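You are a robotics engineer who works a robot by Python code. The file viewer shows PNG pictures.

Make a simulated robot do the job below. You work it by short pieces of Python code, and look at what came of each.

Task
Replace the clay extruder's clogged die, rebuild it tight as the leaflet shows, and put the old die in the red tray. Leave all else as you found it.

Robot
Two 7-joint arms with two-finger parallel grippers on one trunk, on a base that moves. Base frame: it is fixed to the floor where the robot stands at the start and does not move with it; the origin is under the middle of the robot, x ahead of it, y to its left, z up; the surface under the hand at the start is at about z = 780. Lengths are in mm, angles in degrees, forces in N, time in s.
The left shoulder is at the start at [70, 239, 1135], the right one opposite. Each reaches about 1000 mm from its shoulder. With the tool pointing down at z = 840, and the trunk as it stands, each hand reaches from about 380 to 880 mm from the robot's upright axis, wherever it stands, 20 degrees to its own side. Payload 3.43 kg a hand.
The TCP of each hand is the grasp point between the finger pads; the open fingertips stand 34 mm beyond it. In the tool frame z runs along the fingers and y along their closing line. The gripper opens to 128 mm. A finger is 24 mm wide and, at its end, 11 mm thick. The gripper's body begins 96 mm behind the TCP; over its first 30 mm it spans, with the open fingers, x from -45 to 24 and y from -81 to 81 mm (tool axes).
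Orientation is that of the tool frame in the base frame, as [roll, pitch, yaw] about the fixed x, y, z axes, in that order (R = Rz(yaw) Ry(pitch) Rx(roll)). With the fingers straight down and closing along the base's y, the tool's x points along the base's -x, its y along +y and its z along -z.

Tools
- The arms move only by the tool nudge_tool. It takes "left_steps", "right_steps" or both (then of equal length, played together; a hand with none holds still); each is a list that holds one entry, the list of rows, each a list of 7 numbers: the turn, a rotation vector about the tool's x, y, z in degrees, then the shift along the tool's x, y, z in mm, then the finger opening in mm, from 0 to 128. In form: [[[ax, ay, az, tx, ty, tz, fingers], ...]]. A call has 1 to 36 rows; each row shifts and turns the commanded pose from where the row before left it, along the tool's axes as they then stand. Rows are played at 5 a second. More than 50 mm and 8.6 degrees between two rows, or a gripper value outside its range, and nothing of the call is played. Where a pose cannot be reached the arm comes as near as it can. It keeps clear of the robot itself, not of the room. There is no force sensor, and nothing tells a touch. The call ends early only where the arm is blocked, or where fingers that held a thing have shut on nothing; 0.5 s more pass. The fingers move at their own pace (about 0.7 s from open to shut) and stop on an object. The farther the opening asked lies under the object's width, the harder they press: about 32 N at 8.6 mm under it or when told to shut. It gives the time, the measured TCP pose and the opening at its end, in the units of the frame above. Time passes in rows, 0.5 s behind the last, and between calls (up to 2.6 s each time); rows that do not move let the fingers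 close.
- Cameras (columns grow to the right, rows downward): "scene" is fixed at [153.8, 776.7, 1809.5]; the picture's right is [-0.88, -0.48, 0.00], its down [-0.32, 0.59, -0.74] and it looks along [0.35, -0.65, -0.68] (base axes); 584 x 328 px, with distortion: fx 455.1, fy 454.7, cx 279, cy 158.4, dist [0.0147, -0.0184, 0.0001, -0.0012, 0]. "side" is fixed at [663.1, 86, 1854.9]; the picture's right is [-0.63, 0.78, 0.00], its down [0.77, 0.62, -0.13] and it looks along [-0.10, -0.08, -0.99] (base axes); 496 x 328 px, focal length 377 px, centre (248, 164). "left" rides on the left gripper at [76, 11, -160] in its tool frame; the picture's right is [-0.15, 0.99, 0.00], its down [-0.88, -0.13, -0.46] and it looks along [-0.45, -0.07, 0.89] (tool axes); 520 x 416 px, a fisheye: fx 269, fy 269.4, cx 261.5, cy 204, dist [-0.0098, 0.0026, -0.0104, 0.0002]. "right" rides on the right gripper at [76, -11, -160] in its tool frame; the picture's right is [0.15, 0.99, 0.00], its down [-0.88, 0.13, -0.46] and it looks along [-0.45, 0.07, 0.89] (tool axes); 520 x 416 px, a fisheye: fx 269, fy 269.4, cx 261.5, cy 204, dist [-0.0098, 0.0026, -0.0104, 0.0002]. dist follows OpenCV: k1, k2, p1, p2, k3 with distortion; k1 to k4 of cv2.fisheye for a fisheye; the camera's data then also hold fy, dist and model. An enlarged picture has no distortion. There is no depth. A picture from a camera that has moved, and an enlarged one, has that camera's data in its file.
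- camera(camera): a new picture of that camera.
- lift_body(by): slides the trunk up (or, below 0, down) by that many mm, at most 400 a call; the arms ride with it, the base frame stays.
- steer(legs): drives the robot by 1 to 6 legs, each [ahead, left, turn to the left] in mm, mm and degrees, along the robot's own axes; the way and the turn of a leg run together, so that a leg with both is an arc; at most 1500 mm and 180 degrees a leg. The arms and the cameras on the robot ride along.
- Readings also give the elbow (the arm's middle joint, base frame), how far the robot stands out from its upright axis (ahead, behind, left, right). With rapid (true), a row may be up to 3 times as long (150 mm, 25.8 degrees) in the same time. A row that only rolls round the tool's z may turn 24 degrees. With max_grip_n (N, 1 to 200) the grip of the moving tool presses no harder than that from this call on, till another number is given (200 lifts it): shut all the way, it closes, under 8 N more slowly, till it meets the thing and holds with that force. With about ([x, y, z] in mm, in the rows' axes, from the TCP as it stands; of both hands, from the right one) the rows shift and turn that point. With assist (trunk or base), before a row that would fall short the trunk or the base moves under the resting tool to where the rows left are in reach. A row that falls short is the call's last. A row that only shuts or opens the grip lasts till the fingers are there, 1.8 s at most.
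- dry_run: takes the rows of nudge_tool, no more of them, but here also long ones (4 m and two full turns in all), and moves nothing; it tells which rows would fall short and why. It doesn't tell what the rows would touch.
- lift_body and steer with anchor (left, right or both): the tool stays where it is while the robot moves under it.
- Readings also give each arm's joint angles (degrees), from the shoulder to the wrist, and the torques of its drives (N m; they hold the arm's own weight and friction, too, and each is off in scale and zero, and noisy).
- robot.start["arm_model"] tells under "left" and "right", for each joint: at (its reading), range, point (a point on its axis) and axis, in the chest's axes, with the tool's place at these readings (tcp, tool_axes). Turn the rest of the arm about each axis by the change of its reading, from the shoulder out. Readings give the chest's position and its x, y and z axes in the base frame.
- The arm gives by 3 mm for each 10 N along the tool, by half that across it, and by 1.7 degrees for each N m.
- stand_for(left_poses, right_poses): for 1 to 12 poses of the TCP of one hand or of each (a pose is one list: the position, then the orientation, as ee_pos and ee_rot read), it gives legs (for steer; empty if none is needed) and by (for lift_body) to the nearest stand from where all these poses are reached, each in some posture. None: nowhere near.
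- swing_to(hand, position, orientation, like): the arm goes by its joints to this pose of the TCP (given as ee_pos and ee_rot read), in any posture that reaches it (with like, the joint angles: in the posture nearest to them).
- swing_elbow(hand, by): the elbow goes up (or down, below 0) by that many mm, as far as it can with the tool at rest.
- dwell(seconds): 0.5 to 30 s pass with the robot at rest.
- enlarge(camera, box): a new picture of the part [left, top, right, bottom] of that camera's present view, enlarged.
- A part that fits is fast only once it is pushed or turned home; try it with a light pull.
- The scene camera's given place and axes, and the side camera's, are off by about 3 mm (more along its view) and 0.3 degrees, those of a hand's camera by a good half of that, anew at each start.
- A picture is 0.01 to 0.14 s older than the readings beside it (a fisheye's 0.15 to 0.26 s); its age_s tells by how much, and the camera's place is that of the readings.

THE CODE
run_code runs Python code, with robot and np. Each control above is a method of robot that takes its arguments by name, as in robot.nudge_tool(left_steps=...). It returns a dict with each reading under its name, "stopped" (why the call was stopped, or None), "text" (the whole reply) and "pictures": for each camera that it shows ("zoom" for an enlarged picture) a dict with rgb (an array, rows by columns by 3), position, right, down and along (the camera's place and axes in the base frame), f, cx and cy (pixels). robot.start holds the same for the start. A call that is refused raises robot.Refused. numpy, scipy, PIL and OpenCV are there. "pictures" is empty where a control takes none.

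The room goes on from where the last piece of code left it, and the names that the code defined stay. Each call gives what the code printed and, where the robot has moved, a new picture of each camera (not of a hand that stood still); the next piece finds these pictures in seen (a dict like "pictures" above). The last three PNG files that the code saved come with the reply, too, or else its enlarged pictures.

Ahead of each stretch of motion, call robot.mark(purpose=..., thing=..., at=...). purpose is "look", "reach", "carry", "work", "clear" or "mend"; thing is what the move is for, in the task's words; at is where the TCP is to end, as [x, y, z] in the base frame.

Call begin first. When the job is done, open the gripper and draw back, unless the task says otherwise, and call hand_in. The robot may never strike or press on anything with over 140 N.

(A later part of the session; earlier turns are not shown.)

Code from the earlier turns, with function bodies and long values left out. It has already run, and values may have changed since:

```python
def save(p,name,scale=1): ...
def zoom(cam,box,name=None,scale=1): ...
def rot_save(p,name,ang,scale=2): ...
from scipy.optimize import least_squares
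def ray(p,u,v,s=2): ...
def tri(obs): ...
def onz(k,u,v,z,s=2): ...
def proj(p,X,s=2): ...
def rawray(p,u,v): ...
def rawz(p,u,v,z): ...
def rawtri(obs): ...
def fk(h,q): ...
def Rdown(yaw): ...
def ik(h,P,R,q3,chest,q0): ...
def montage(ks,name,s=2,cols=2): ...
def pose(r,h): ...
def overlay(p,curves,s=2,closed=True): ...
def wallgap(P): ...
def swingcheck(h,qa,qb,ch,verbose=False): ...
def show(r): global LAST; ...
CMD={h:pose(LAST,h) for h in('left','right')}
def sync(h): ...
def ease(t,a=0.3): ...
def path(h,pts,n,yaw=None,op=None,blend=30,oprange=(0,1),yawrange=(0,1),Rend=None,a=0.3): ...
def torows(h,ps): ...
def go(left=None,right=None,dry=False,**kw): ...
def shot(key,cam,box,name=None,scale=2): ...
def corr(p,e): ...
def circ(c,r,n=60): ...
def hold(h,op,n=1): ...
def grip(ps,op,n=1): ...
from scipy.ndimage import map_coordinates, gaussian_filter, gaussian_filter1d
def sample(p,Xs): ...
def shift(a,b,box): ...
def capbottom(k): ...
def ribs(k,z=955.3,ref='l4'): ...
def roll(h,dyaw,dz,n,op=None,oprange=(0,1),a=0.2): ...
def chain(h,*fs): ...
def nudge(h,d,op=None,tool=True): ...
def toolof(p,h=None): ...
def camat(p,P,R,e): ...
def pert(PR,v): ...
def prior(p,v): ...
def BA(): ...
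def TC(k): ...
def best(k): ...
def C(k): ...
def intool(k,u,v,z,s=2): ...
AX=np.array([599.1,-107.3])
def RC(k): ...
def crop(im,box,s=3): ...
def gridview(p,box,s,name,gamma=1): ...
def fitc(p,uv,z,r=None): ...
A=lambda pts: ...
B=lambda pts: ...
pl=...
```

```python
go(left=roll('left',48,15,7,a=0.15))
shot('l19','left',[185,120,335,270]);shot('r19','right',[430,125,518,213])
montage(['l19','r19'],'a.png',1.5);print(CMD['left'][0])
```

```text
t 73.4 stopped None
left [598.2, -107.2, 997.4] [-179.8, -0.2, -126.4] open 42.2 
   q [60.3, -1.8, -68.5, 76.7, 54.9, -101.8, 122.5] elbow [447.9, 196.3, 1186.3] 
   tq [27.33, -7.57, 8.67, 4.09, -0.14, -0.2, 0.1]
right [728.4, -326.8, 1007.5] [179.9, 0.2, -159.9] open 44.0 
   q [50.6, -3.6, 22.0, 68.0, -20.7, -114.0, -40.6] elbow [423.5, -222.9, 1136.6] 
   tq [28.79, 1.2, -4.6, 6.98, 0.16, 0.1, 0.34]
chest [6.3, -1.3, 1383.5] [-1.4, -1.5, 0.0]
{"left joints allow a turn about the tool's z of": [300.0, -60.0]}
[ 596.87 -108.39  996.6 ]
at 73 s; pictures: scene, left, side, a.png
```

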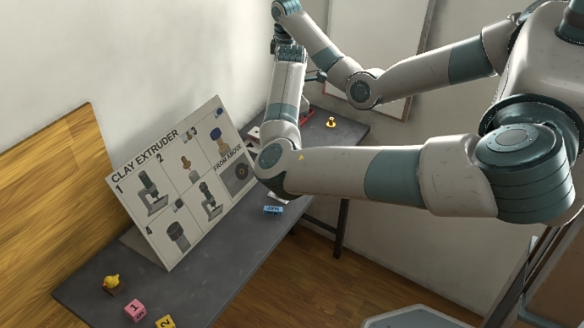

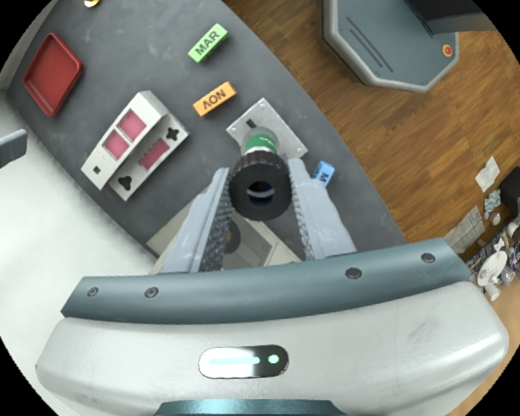

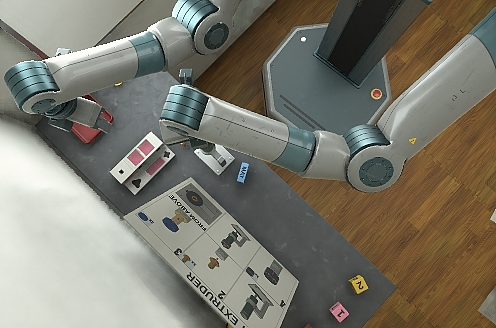

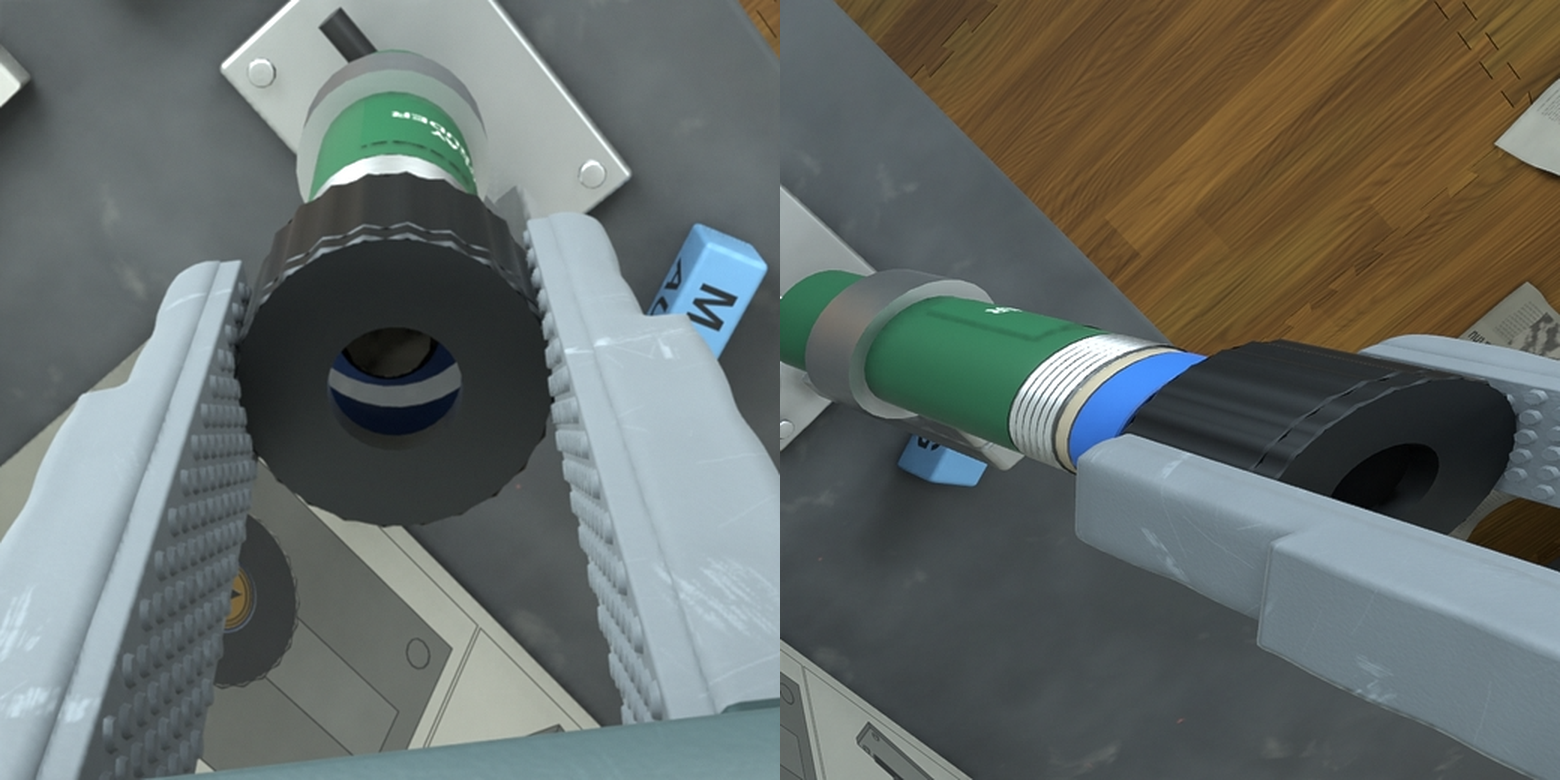

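```python
robot.mark(purpose='carry',thing='extruder cap',at=[610,110,818])
P0=CMD['left'][0]
pl=chain('left',lambda:path('left',[[P0[0],P0[1],1040],[609,60,1000],[609,110,880],[609,110,824]],16,yaw=262,blend=[22,60,40]),lambda:roll('left',0,-6.3,2))
t=go(left=pl,dry=True)
for p in pl[:7]: print(p[0])
if 'every row' in t:
    go(left=pl)
    shot('l20','left',[185,120,335,270]);shot('r20','right',[430,125,518,213],'b.png');shot('sc20','scene',[200,195,297,250])
    montage(['l20','sc20'],'a.png',1.5)
```

```text
left_steps 18 max rot 2.0588 max shift 34.154984321618414
every row is in reach
[ 596.87 -108.39 1000.16]
[ 596.87 -108.39 1010.83]
[ 597.   -106.59 1028.39]
[ 598.56  -84.94 1034.43]
[ 600.79  -54.   1027.08]
[ 603.18  -20.85 1019.21]
[ 605.54   12.19 1010.93]
t 77.9 stopped None
left [611.6, 110.2, 817.0] [-180.0, 0.1, -98.4] open 42.2 
   q [47.6, 20.0, -70.1, 77.0, 50.7, -83.7, 133.7] elbow [383.1, 360.0, 1114.5] 
   tq [24.45, -1.57, 8.26, 4.02, 0.13, -0.14, 0.13]
right [730.9, -325.5, 1006.6] [179.9, 0.1, -159.9] open 44.0 
   q [50.6, -3.6, 22.0, 67.9, -20.7, -114.1, -40.6] elbow [423.5, -222.9, 1136.6] 
   tq [28.81, 1.32, -4.56, 6.92, 0.12, -0.01, 0.33]
chest [5.9, 1.0, 1384.6] [-1.4, -1.5, 0.0]
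{"left joints allow a turn about the tool's z of": [320.0, -80.0]}
at 78 s; pictures: scene, left, side, b.png, a.png
```

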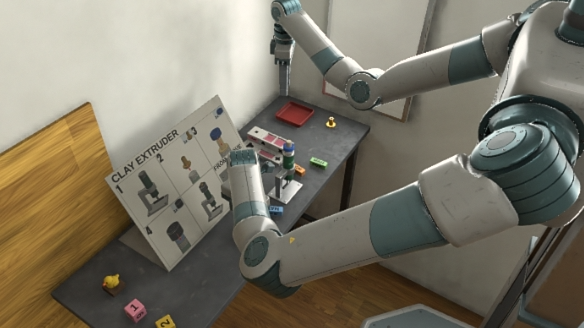

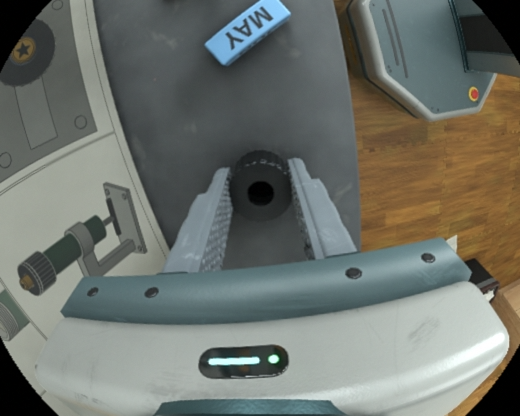

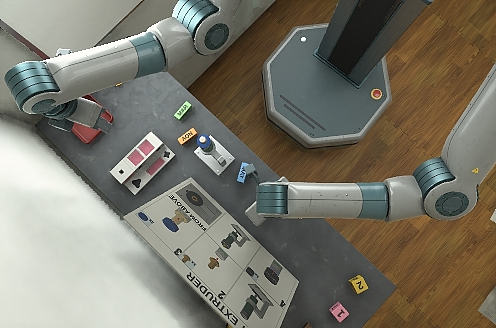

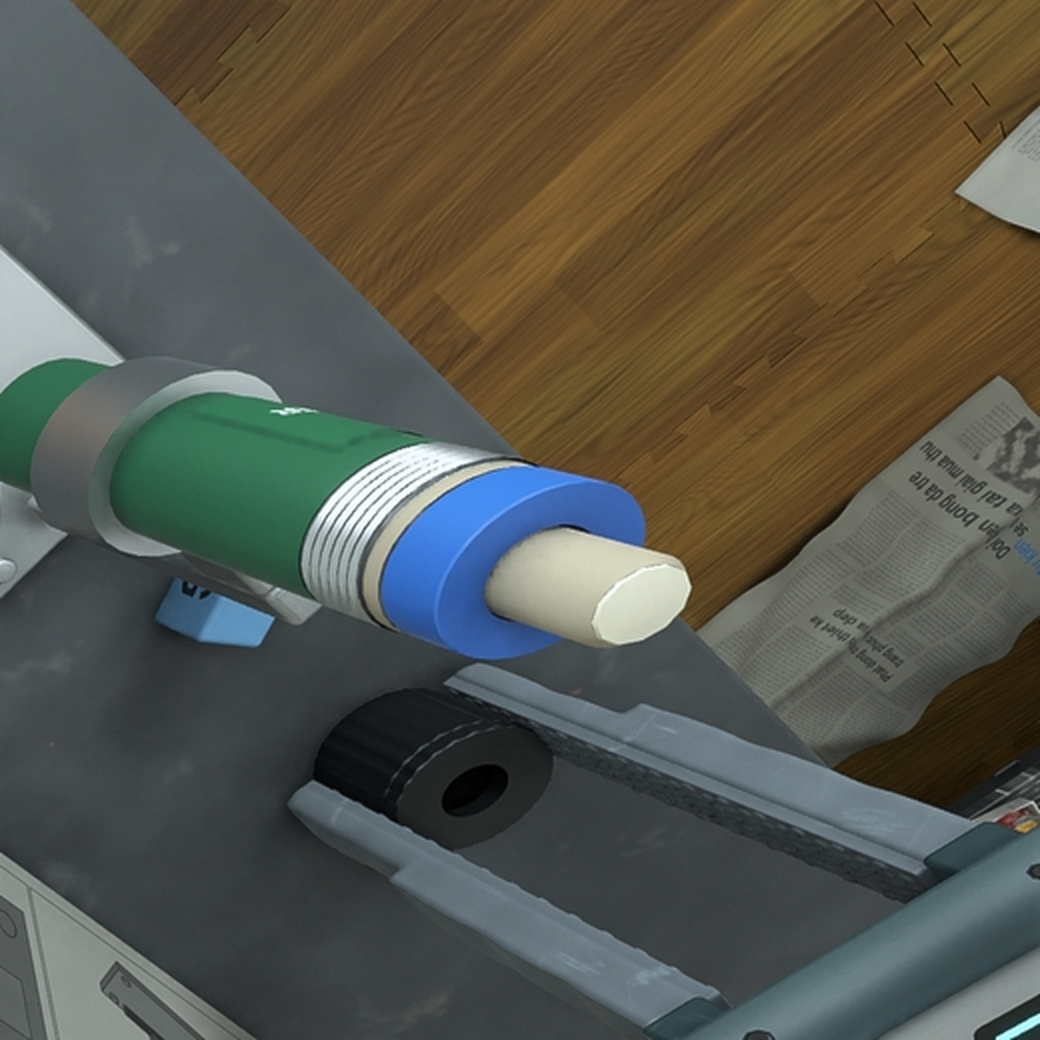

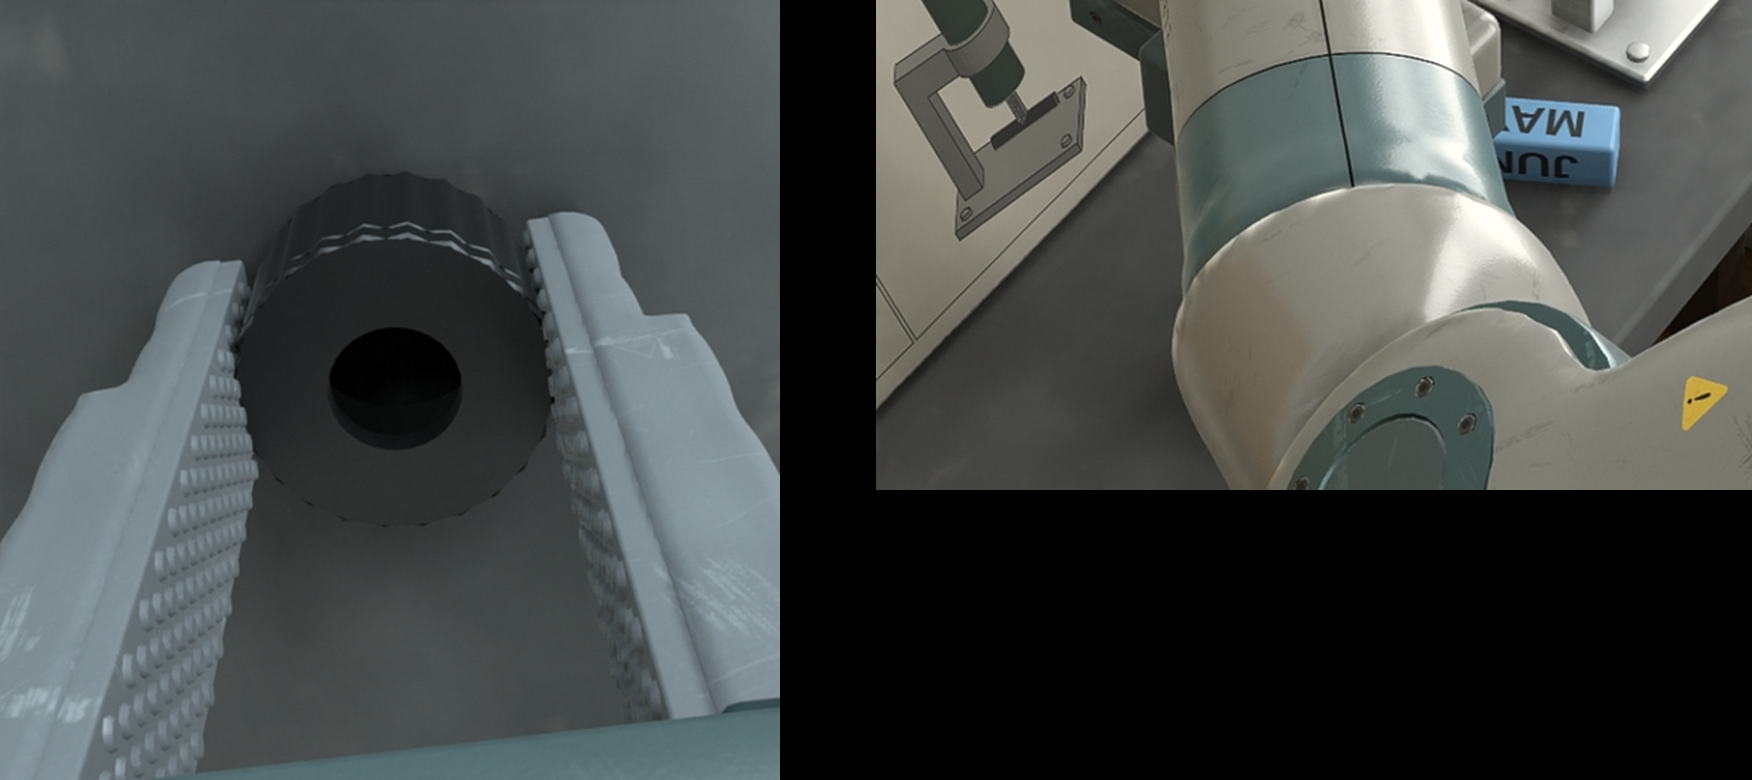

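```python
shot('s20','side',[165,122,248,177]);shot('sc20b','scene',[240,130,337,185])
robot.mark(purpose='clear',thing='extruder cap',at=[610,110,817])
go(left=chain('left',lambda:roll('left',0,-1,1),lambda:hold('left',58)))
CAPCMD=CMD['left'][0].copy();shot('l21','left',[185,120,335,270])
robot.mark(purpose='reach',thing='blue ring',at=[*AX,977.5])
pl=path('left',[[609,110,890],[606,40,1010],[597.5,-108,1035],[597.5,-108,995]],16,yaw=268,op=46,blend=[40,60,22],oprange=(.3,.8))
t=go(left=pl,dry=True)
for p in pl[-7:]: print(p[0])
if 'every row' in t:
    go(left=pl)
    shot('l22','left',[185,120,335,270],'a.png');shot('r22','right',[430,125,518,213],'b.png')
    montage(['l20','l21'],'c.png',1)
```

```text
t 78.6 stopped None
left [611.3, 109.5, 816.9] [179.9, 0.1, -98.4] open 58.2 
   q [47.6, 19.8, -70.1, 76.7, 50.7, -83.6, 133.5] elbow [381.9, 357.6, 1113.3] 
   tq [24.27, -0.63, 7.75, 4.49, -0.11, -0.2, 0.18]
right [731.0, -325.7, 1006.5] [179.9, 0.1, -159.9] open 44.0 
   q [50.6, -3.6, 22.0, 67.9, -20.7, -114.1, -40.6] elbow [419.7, -225.6, 1137.2] 
   tq [28.38, 1.21, -4.35, 7.08, 0.19, -0.11, 0.31]
chest [6.1, 0.9, 1384.5] [-1.4, -1.5, 0.0]
{"left joints allow a turn about the tool's z of": [320.0, -80.0]}
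left_steps 16 max rot 0.4412 max shift 34.21973087138471
every row is in reach
[ 602.77  -16.3  1019.41]
[ 600.83  -49.97 1025.2 ]
[ 599.03  -81.42 1030.51]
[ 597.7  -104.53 1026.4 ]
[ 597.5  -108.   1009.26]
[ 597.5  -108.    998.56]
[ 597.5 -108.   995. ]
t 82.9 stopped None
left [599.1, -107.7, 993.8] [179.8, 0.0, -92.2] open 46.1 
   q [60.1, -2.2, -68.1, 75.9, 54.6, -102.0, 156.2] elbow [446.2, 193.2, 1179.9] 
   tq [26.15, -6.44, 8.11, 4.21, -0.16, -0.14, 0.11]
right [729.9, -327.4, 1007.1] [179.9, 0.2, -159.9] open 44.0 
   q [50.6, -3.6, 22.0, 68.0, -20.7, -114.1, -40.6] elbow [418.7, -224.8, 1138.5] 
   tq [28.51, 1.34, -4.48, 7.12, 0.16, 0.03, 0.33]
chest [5.5, 0.2, 1384.5] [-1.4, -1.5, 0.0]
{"left joints allow a turn about the tool's z of": [330.0, -30.0]}
at 83 s; pictures: scene, left, side, a.png, b.png, c.png
```

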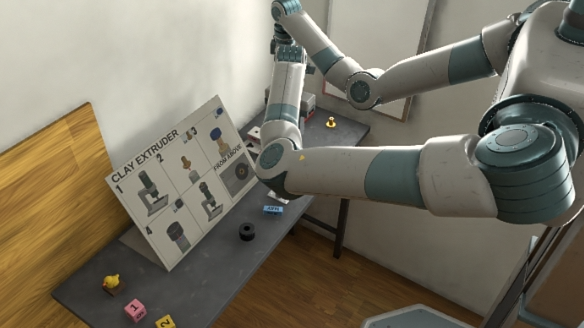

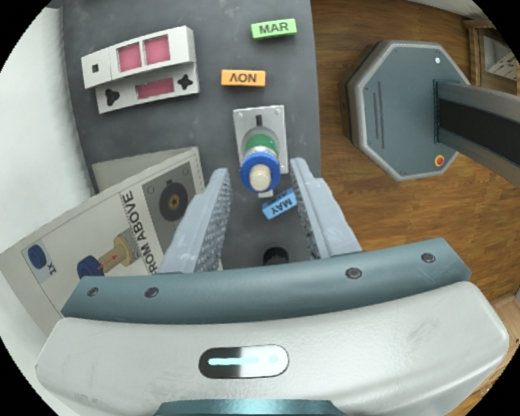

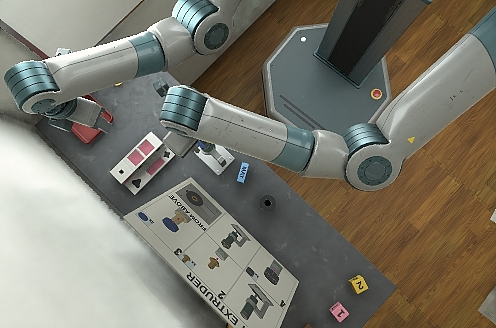

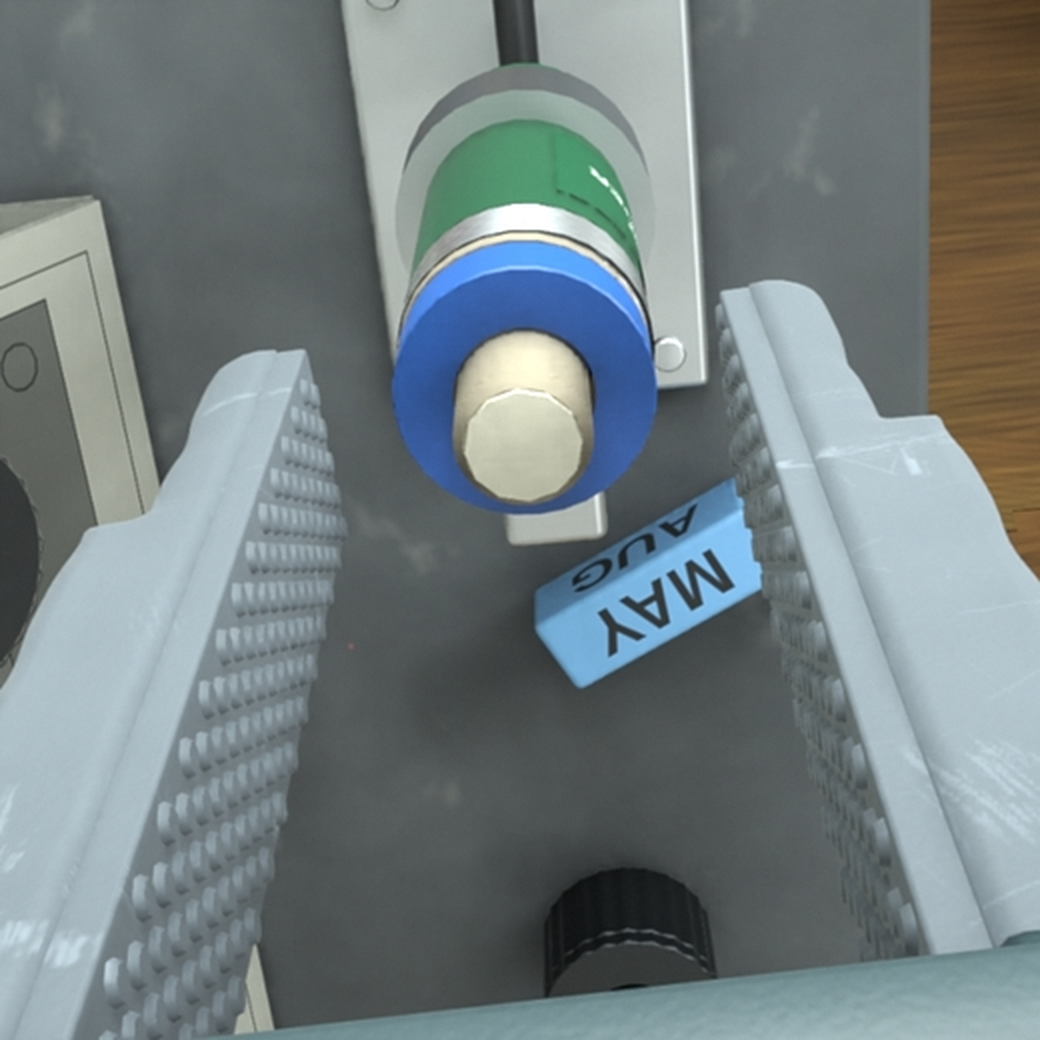

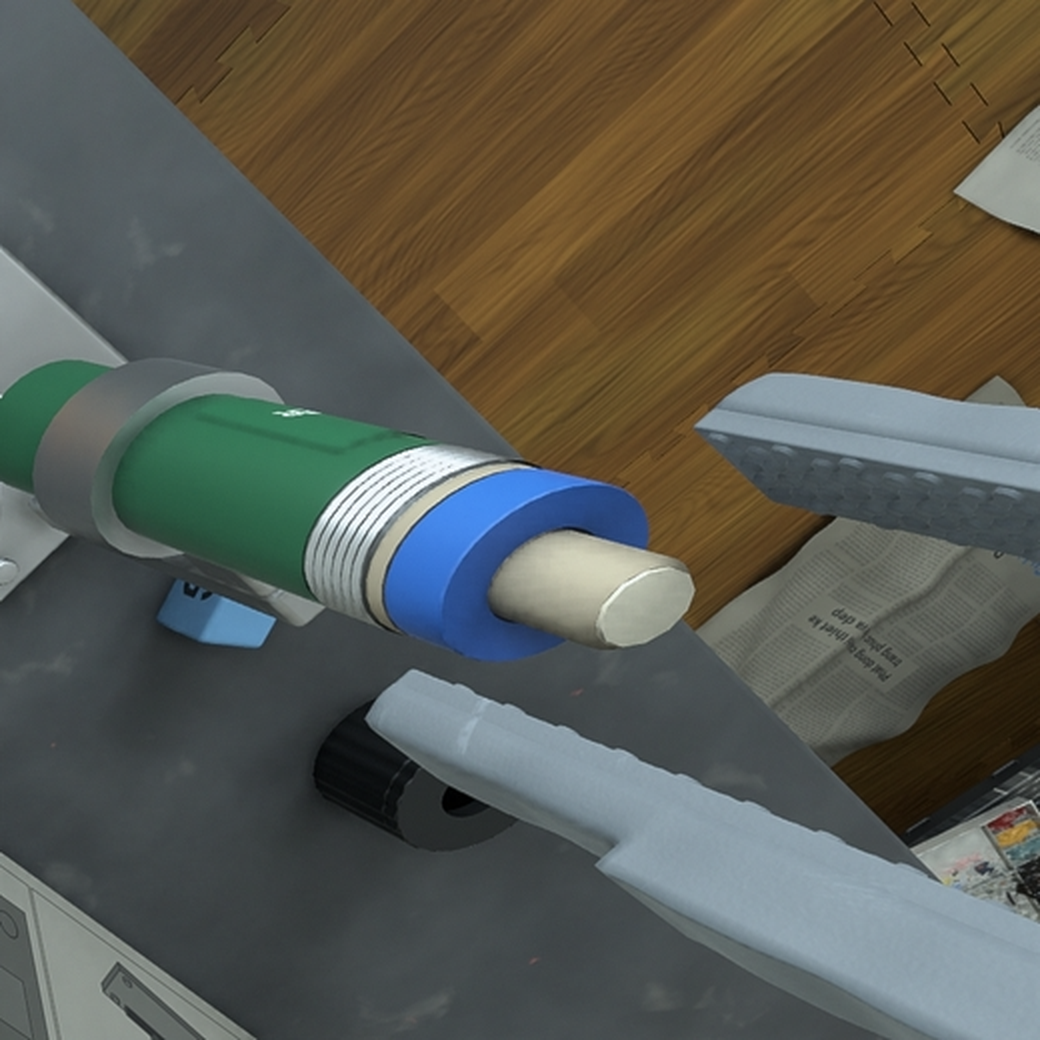

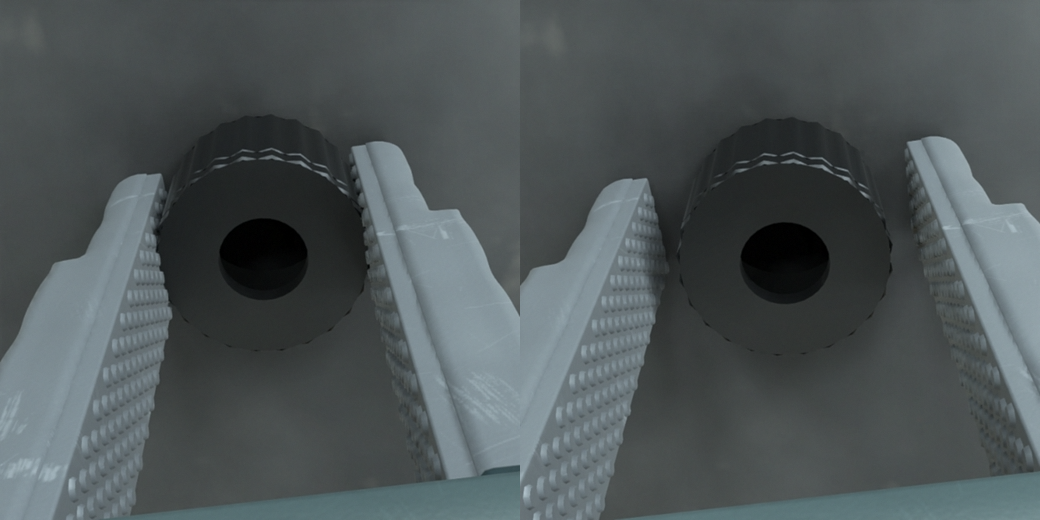

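```python
def edgefit(p,c,r,arc=(0,360),w=0.8,fixr=False,it=3,feat=None,ret=False):
    """circle on the level plane z=c[2]; arc in degrees from the side facing the camera"""
    c=np.array(c,float);az=np.arctan2(*(p['position'][:2]-c[:2])[::-1]);arcs=arc if isinstance(arc,list) else [arc]
    for _ in range(it):
        rr=np.arange(r-w-.4,r+w+.4,.03);Q=[]
        for a in az+np.radians(np.concatenate([np.arange(*A,3.) for A in arcs])):
            g=sample(p,c+np.c_[rr*np.cos(a),rr*np.sin(a),0*rr])
            g=np.log(g+25) if feat is None else feat(g)[:,None]
            d=np.linalg.norm(gaussian_filter1d(g,3.5,axis=0,order=1),axis=1);d[:13]=0;d[-13:]=0
            x=rr[np.argmax(d)];Q.append(c[:2]+x*np.array([np.cos(a),np.sin(a)]))
        Q=np.array(Q)
        s=least_squares(lambda x:np.linalg.norm(Q-x[:2],axis=1)-(r if fixr else x[2]),[*c[:2],r],loss='cauchy',f_scale=.1)
        c[:2]=s.x[:2];r=r if fixr else s.x[2];w=max(.5,w*.7)
    return c,round(float(r),2),round(float(np.median(abs(s.fun))),2)
def tl(k,c): P,R=best(k);return R.T@(np.array(c)-P)
for z in(951,952,953):
    a=edgefit(C('l22'),[*AX,z],16,w=1.5);print(z,'left',a,tl('l22',a[0]),'right',edgefit(RC('r22'),[*AX,z],16,w=1.5),'side',edgefit(C('s20'),[*AX,z],16,w=1.5,arc=(80,280)))
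print('tip',tri([(C('l22'),524,444),(RC('r22'),647,607)]),intool('l22',524,444,968.3))
print('finger corners',tri([(C('l22'),721,290),(RC('r22'),696,425)]),tri([(C('l22'),305,350),(RC('r22'),413,670)]),best('l22')[0])
```

```text
951 left (array([ 599.1 , -107.13,  951.  ]), 15.87, 0.08) [-0.82 -0.25 43.07] right (array([ 599.47, -106.31,  951.  ]), 15.87, 0.12) side (array([ 599.44, -107.39,  951.  ]), 16.05, 0.09)
952 left (array([ 599.03, -107.5 ,  952.  ]), 15.78, 0.08) [-0.45 -0.2  42.07] right (array([ 599.75, -107.51,  952.  ]), 15.8, 0.11) side (array([ 599.51, -107.18,  952.  ]), 16.03, 0.09)
953 left (array([ 598.97, -107.87,  953.  ]), 15.71, 0.08) [-0.07 -0.14 41.08] right (array([ 600.03, -108.72,  953.  ]), 15.71, 0.12) side (array([ 599.58, -106.96,  953.  ]), 16.01, 0.09)
tip (array([ 599.38, -107.76,  968.2 ]), array([0.38, 0.38])) [ 0.03 -0.15 25.77]
finger corners (array([ 574.56, -118.57,  959.21]), array([0.3, 0.3])) (array([ 622.78, -120.11,  958.89]), array([0.42, 0.42])) [ 598.96 -107.94  994.08]
at 83 s; pictures: none, as the robot has not moved
```

```python
robot.mark(purpose='reach',thing='blue ring',at=[*AX,977.5])
P0,R0=CMD['left']
pl=grip(path('left',[P0+R0@[-0.2,-0.2,16.3]],4,op=38),25)
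go(left=pl)
RINGCMD=CMD['left'][0].copy()
shot('l23','left',[185,120,335,270]);shot('r23','right',[430,125,518,213])
montage(['l23','r23'],'a.png',1.5)
a=edgefit(C('l23'),[*AX,952],15.8,w=1.2);print(a,tl('l23',a[0]))
```

```text
t 85.0 stopped None
left [600.0, -106.6, 978.9] [-179.9, 0.2, -92.0] open 29.8 
   q [59.7, -1.9, -69.8, 74.9, 54.4, -99.9, 155.9] elbow [443.5, 194.7, 1176.0] 
   tq [26.9, -6.77, 8.24, 3.7, -0.3, -0.08, 0.12]
right [729.8, -327.4, 1007.1] [179.9, 0.2, -159.9] open 44.0 
   q [50.6, -3.6, 22.0, 68.0, -20.7, -114.1, -40.6] elbow [418.7, -224.8, 1138.5] 
   tq [28.79, 0.93, -4.68, 7.07, 0.15, 0.08, 0.35]
chest [5.4, 0.2, 1384.6] [-1.4, -1.5, 0.0]
{"left joints allow a turn about the tool's z of": [330.0, -40.0]}
(array([ 600.3 , -107.05,  952.  ]), 15.72, 0.06) [ 0.31 -0.01 26.28]
at 85 s; pictures: scene, left, side, a.png
```

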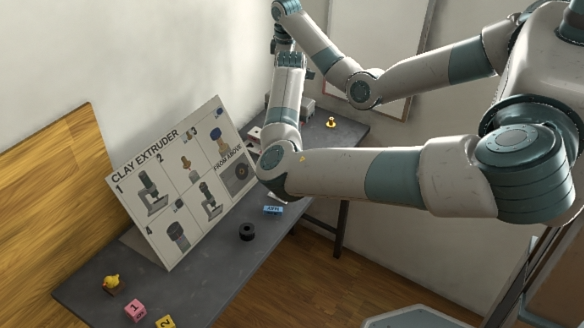

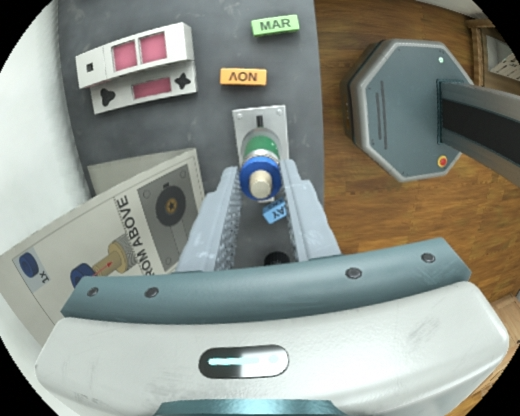

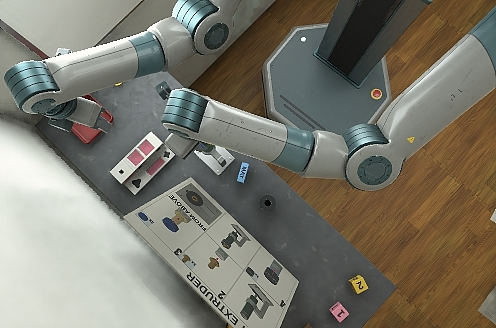

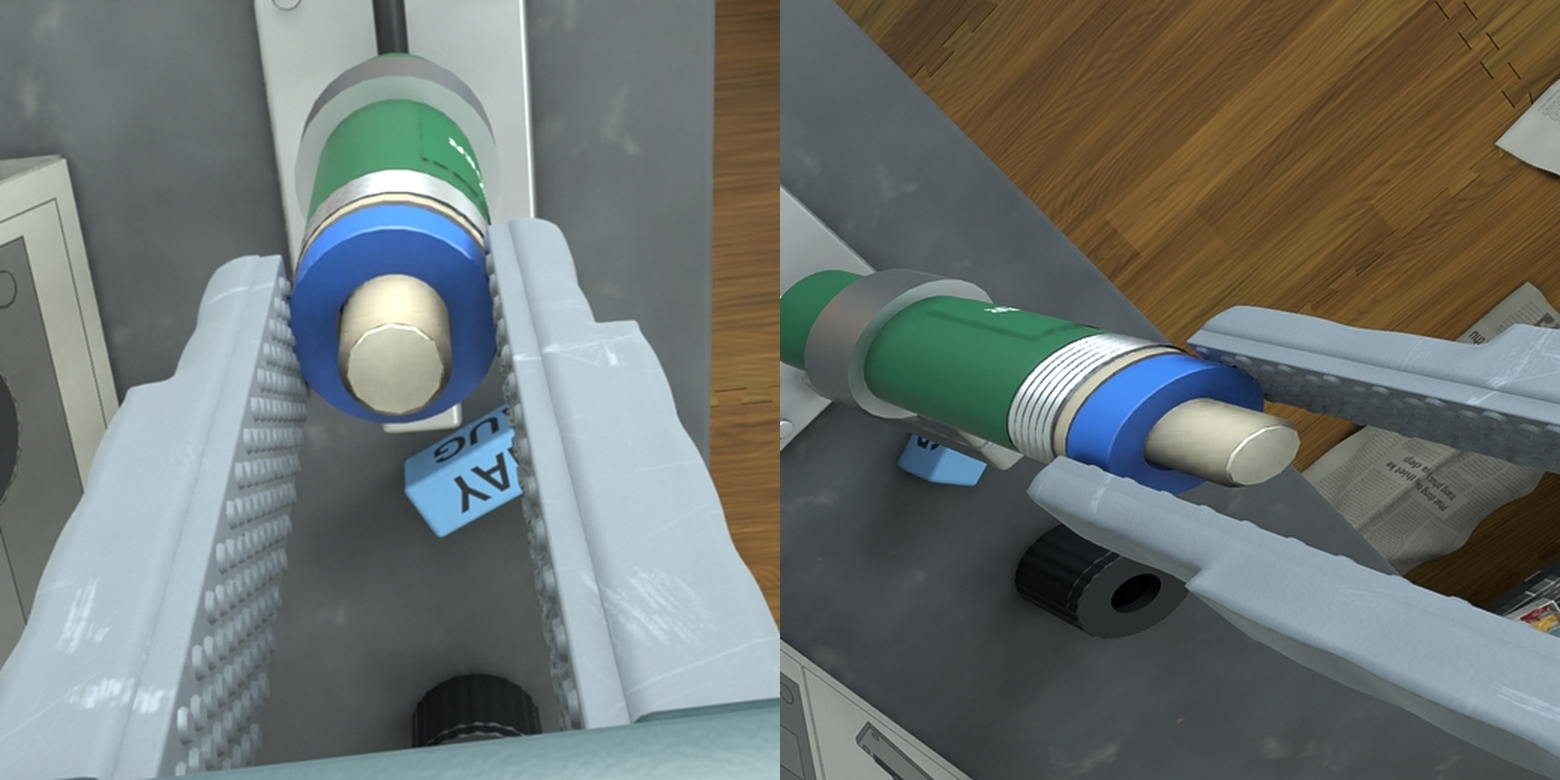

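```python
robot.mark(purpose='carry',thing='blue ring',at=[600,110,1030])
pl=chain('left',lambda:nudge('left',[0,0.6,-1]),lambda:roll('left',-10,12,3))
go(left=pl)
shot('l24','left',[185,120,335,270]);shot('r24','right',[430,125,518,213])
montage(['l24','r24'],'a.png',1.5)
```

```text
t 86.3 stopped None
left [598.7, -106.0, 992.4] [179.8, 0.3, -102.2] open 29.8 
   q [61.3, -1.6, -70.4, 75.9, 56.3, -100.5, 147.1] elbow [449.2, 198.0, 1189.2] 
   tq [27.63, -5.87, 8.39, 4.35, 0.04, -0.21, 0.09]
right [729.9, -327.3, 1007.1] [179.9, 0.2, -159.9] open 44.0 
   q [50.6, -3.6, 22.0, 68.0, -20.7, -114.1, -40.6] elbow [418.7, -224.8, 1138.5] 
   tq [28.42, 1.11, -4.76, 7.09, 0.18, 0.01, 0.36]
chest [5.5, 0.3, 1384.5] [-1.4, -1.5, 0.0]
{"left joints allow a turn about the tool's z of": [320.0, -40.0]}
at 86 s; pictures: scene, left, side, a.png
```

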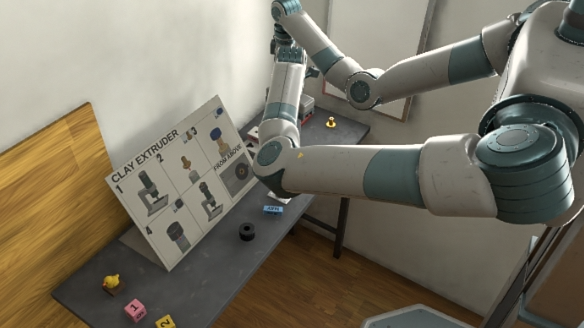

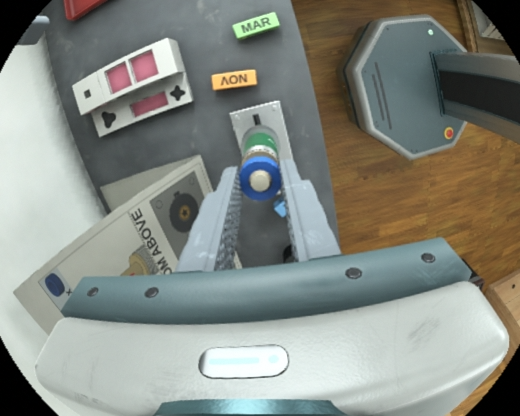

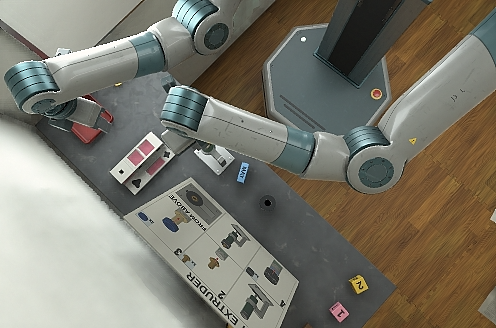

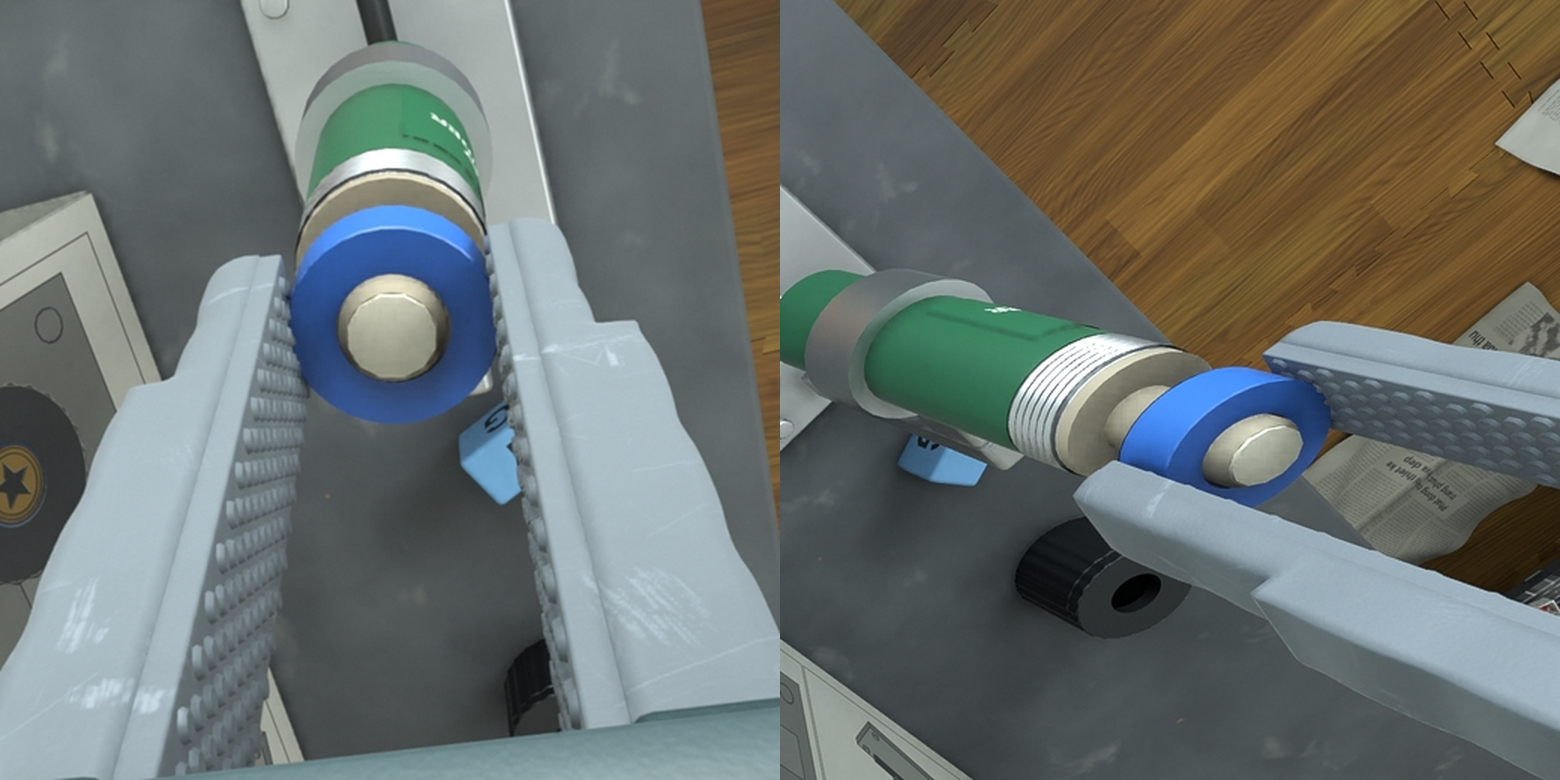

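```python
P0=CMD['left'][0]
robot.mark(purpose='carry',thing='blue ring',at=[610,120,1025])
pl=chain('left',lambda:path('left',[[P0[0],P0[1],1036],[610,120,1025]],17,yaw=186,blend=20,yawrange=(.15,1)))
t=go(left=pl,dry=True)
for p in pl[:5]: print(p[0])
if 'every row' in t:
    go(left=pl)
    shot('r25','right',[430,125,518,213],'b.png');shot('l25','left',[25,125,125,225],'a.png');shot('l25ring','left',[185,120,335,270],'c.png')
    sync('right')
    pr=path('right',[[620,-150,1050],[*AX,1040],[*AX,1015]],14,yaw=180,op=36,blend=[60,15])
    go(right=pr,dry=True)
```

```text
left_steps 17 max rot 5.862 max shift 22.246127602124375
every row is in reach
[ 597.11 -107.79  993.88]
[ 597.11 -107.79 1000.42]
[ 597.11 -107.79 1011.33]
[ 597.22 -105.84 1026.33]
[ 598.14  -89.63 1035.04]
t 90.7 stopped None
left [613.2, 120.7, 1026.0] [-179.9, -0.2, -174.2] open 29.8 
   q [68.9, 28.2, -77.2, 96.3, 71.7, -94.2, 71.1] elbow [436.6, 409.9, 1250.1] 
   tq [26.06, -1.07, 10.21, 1.52, -0.19, -0.24, 0.26]
right [728.9, -325.4, 1008.5] [179.9, 0.1, -159.9] open 44.0 
   q [50.6, -3.6, 22.0, 68.0, -20.7, -114.1, -40.6] elbow [418.7, -224.8, 1138.5] 
   tq [28.67, 1.07, -4.6, 6.95, 0.13, 0.03, 0.38]
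chest [6.8, 0.6, 1385.4] [-1.4, -1.5, 0.0]
{"left joints allow a turn about the tool's z of": [240.0, -110.0]}
right_steps 14 max rot 1.690962004304059 max shift 28.44409126356474
right hand would fall short: row 5, 6, 7, 8, 9, 10, 11, 12 (row 5: the arm would meet the robot's body; short by 5.0 mm and 0.0 degrees; another posture of the arm reaches the last pose; with assist the robot looks for a place from which the rows are in reach)
at 91 s; pictures: scene, left, side, b.png, a.png, c.png
```

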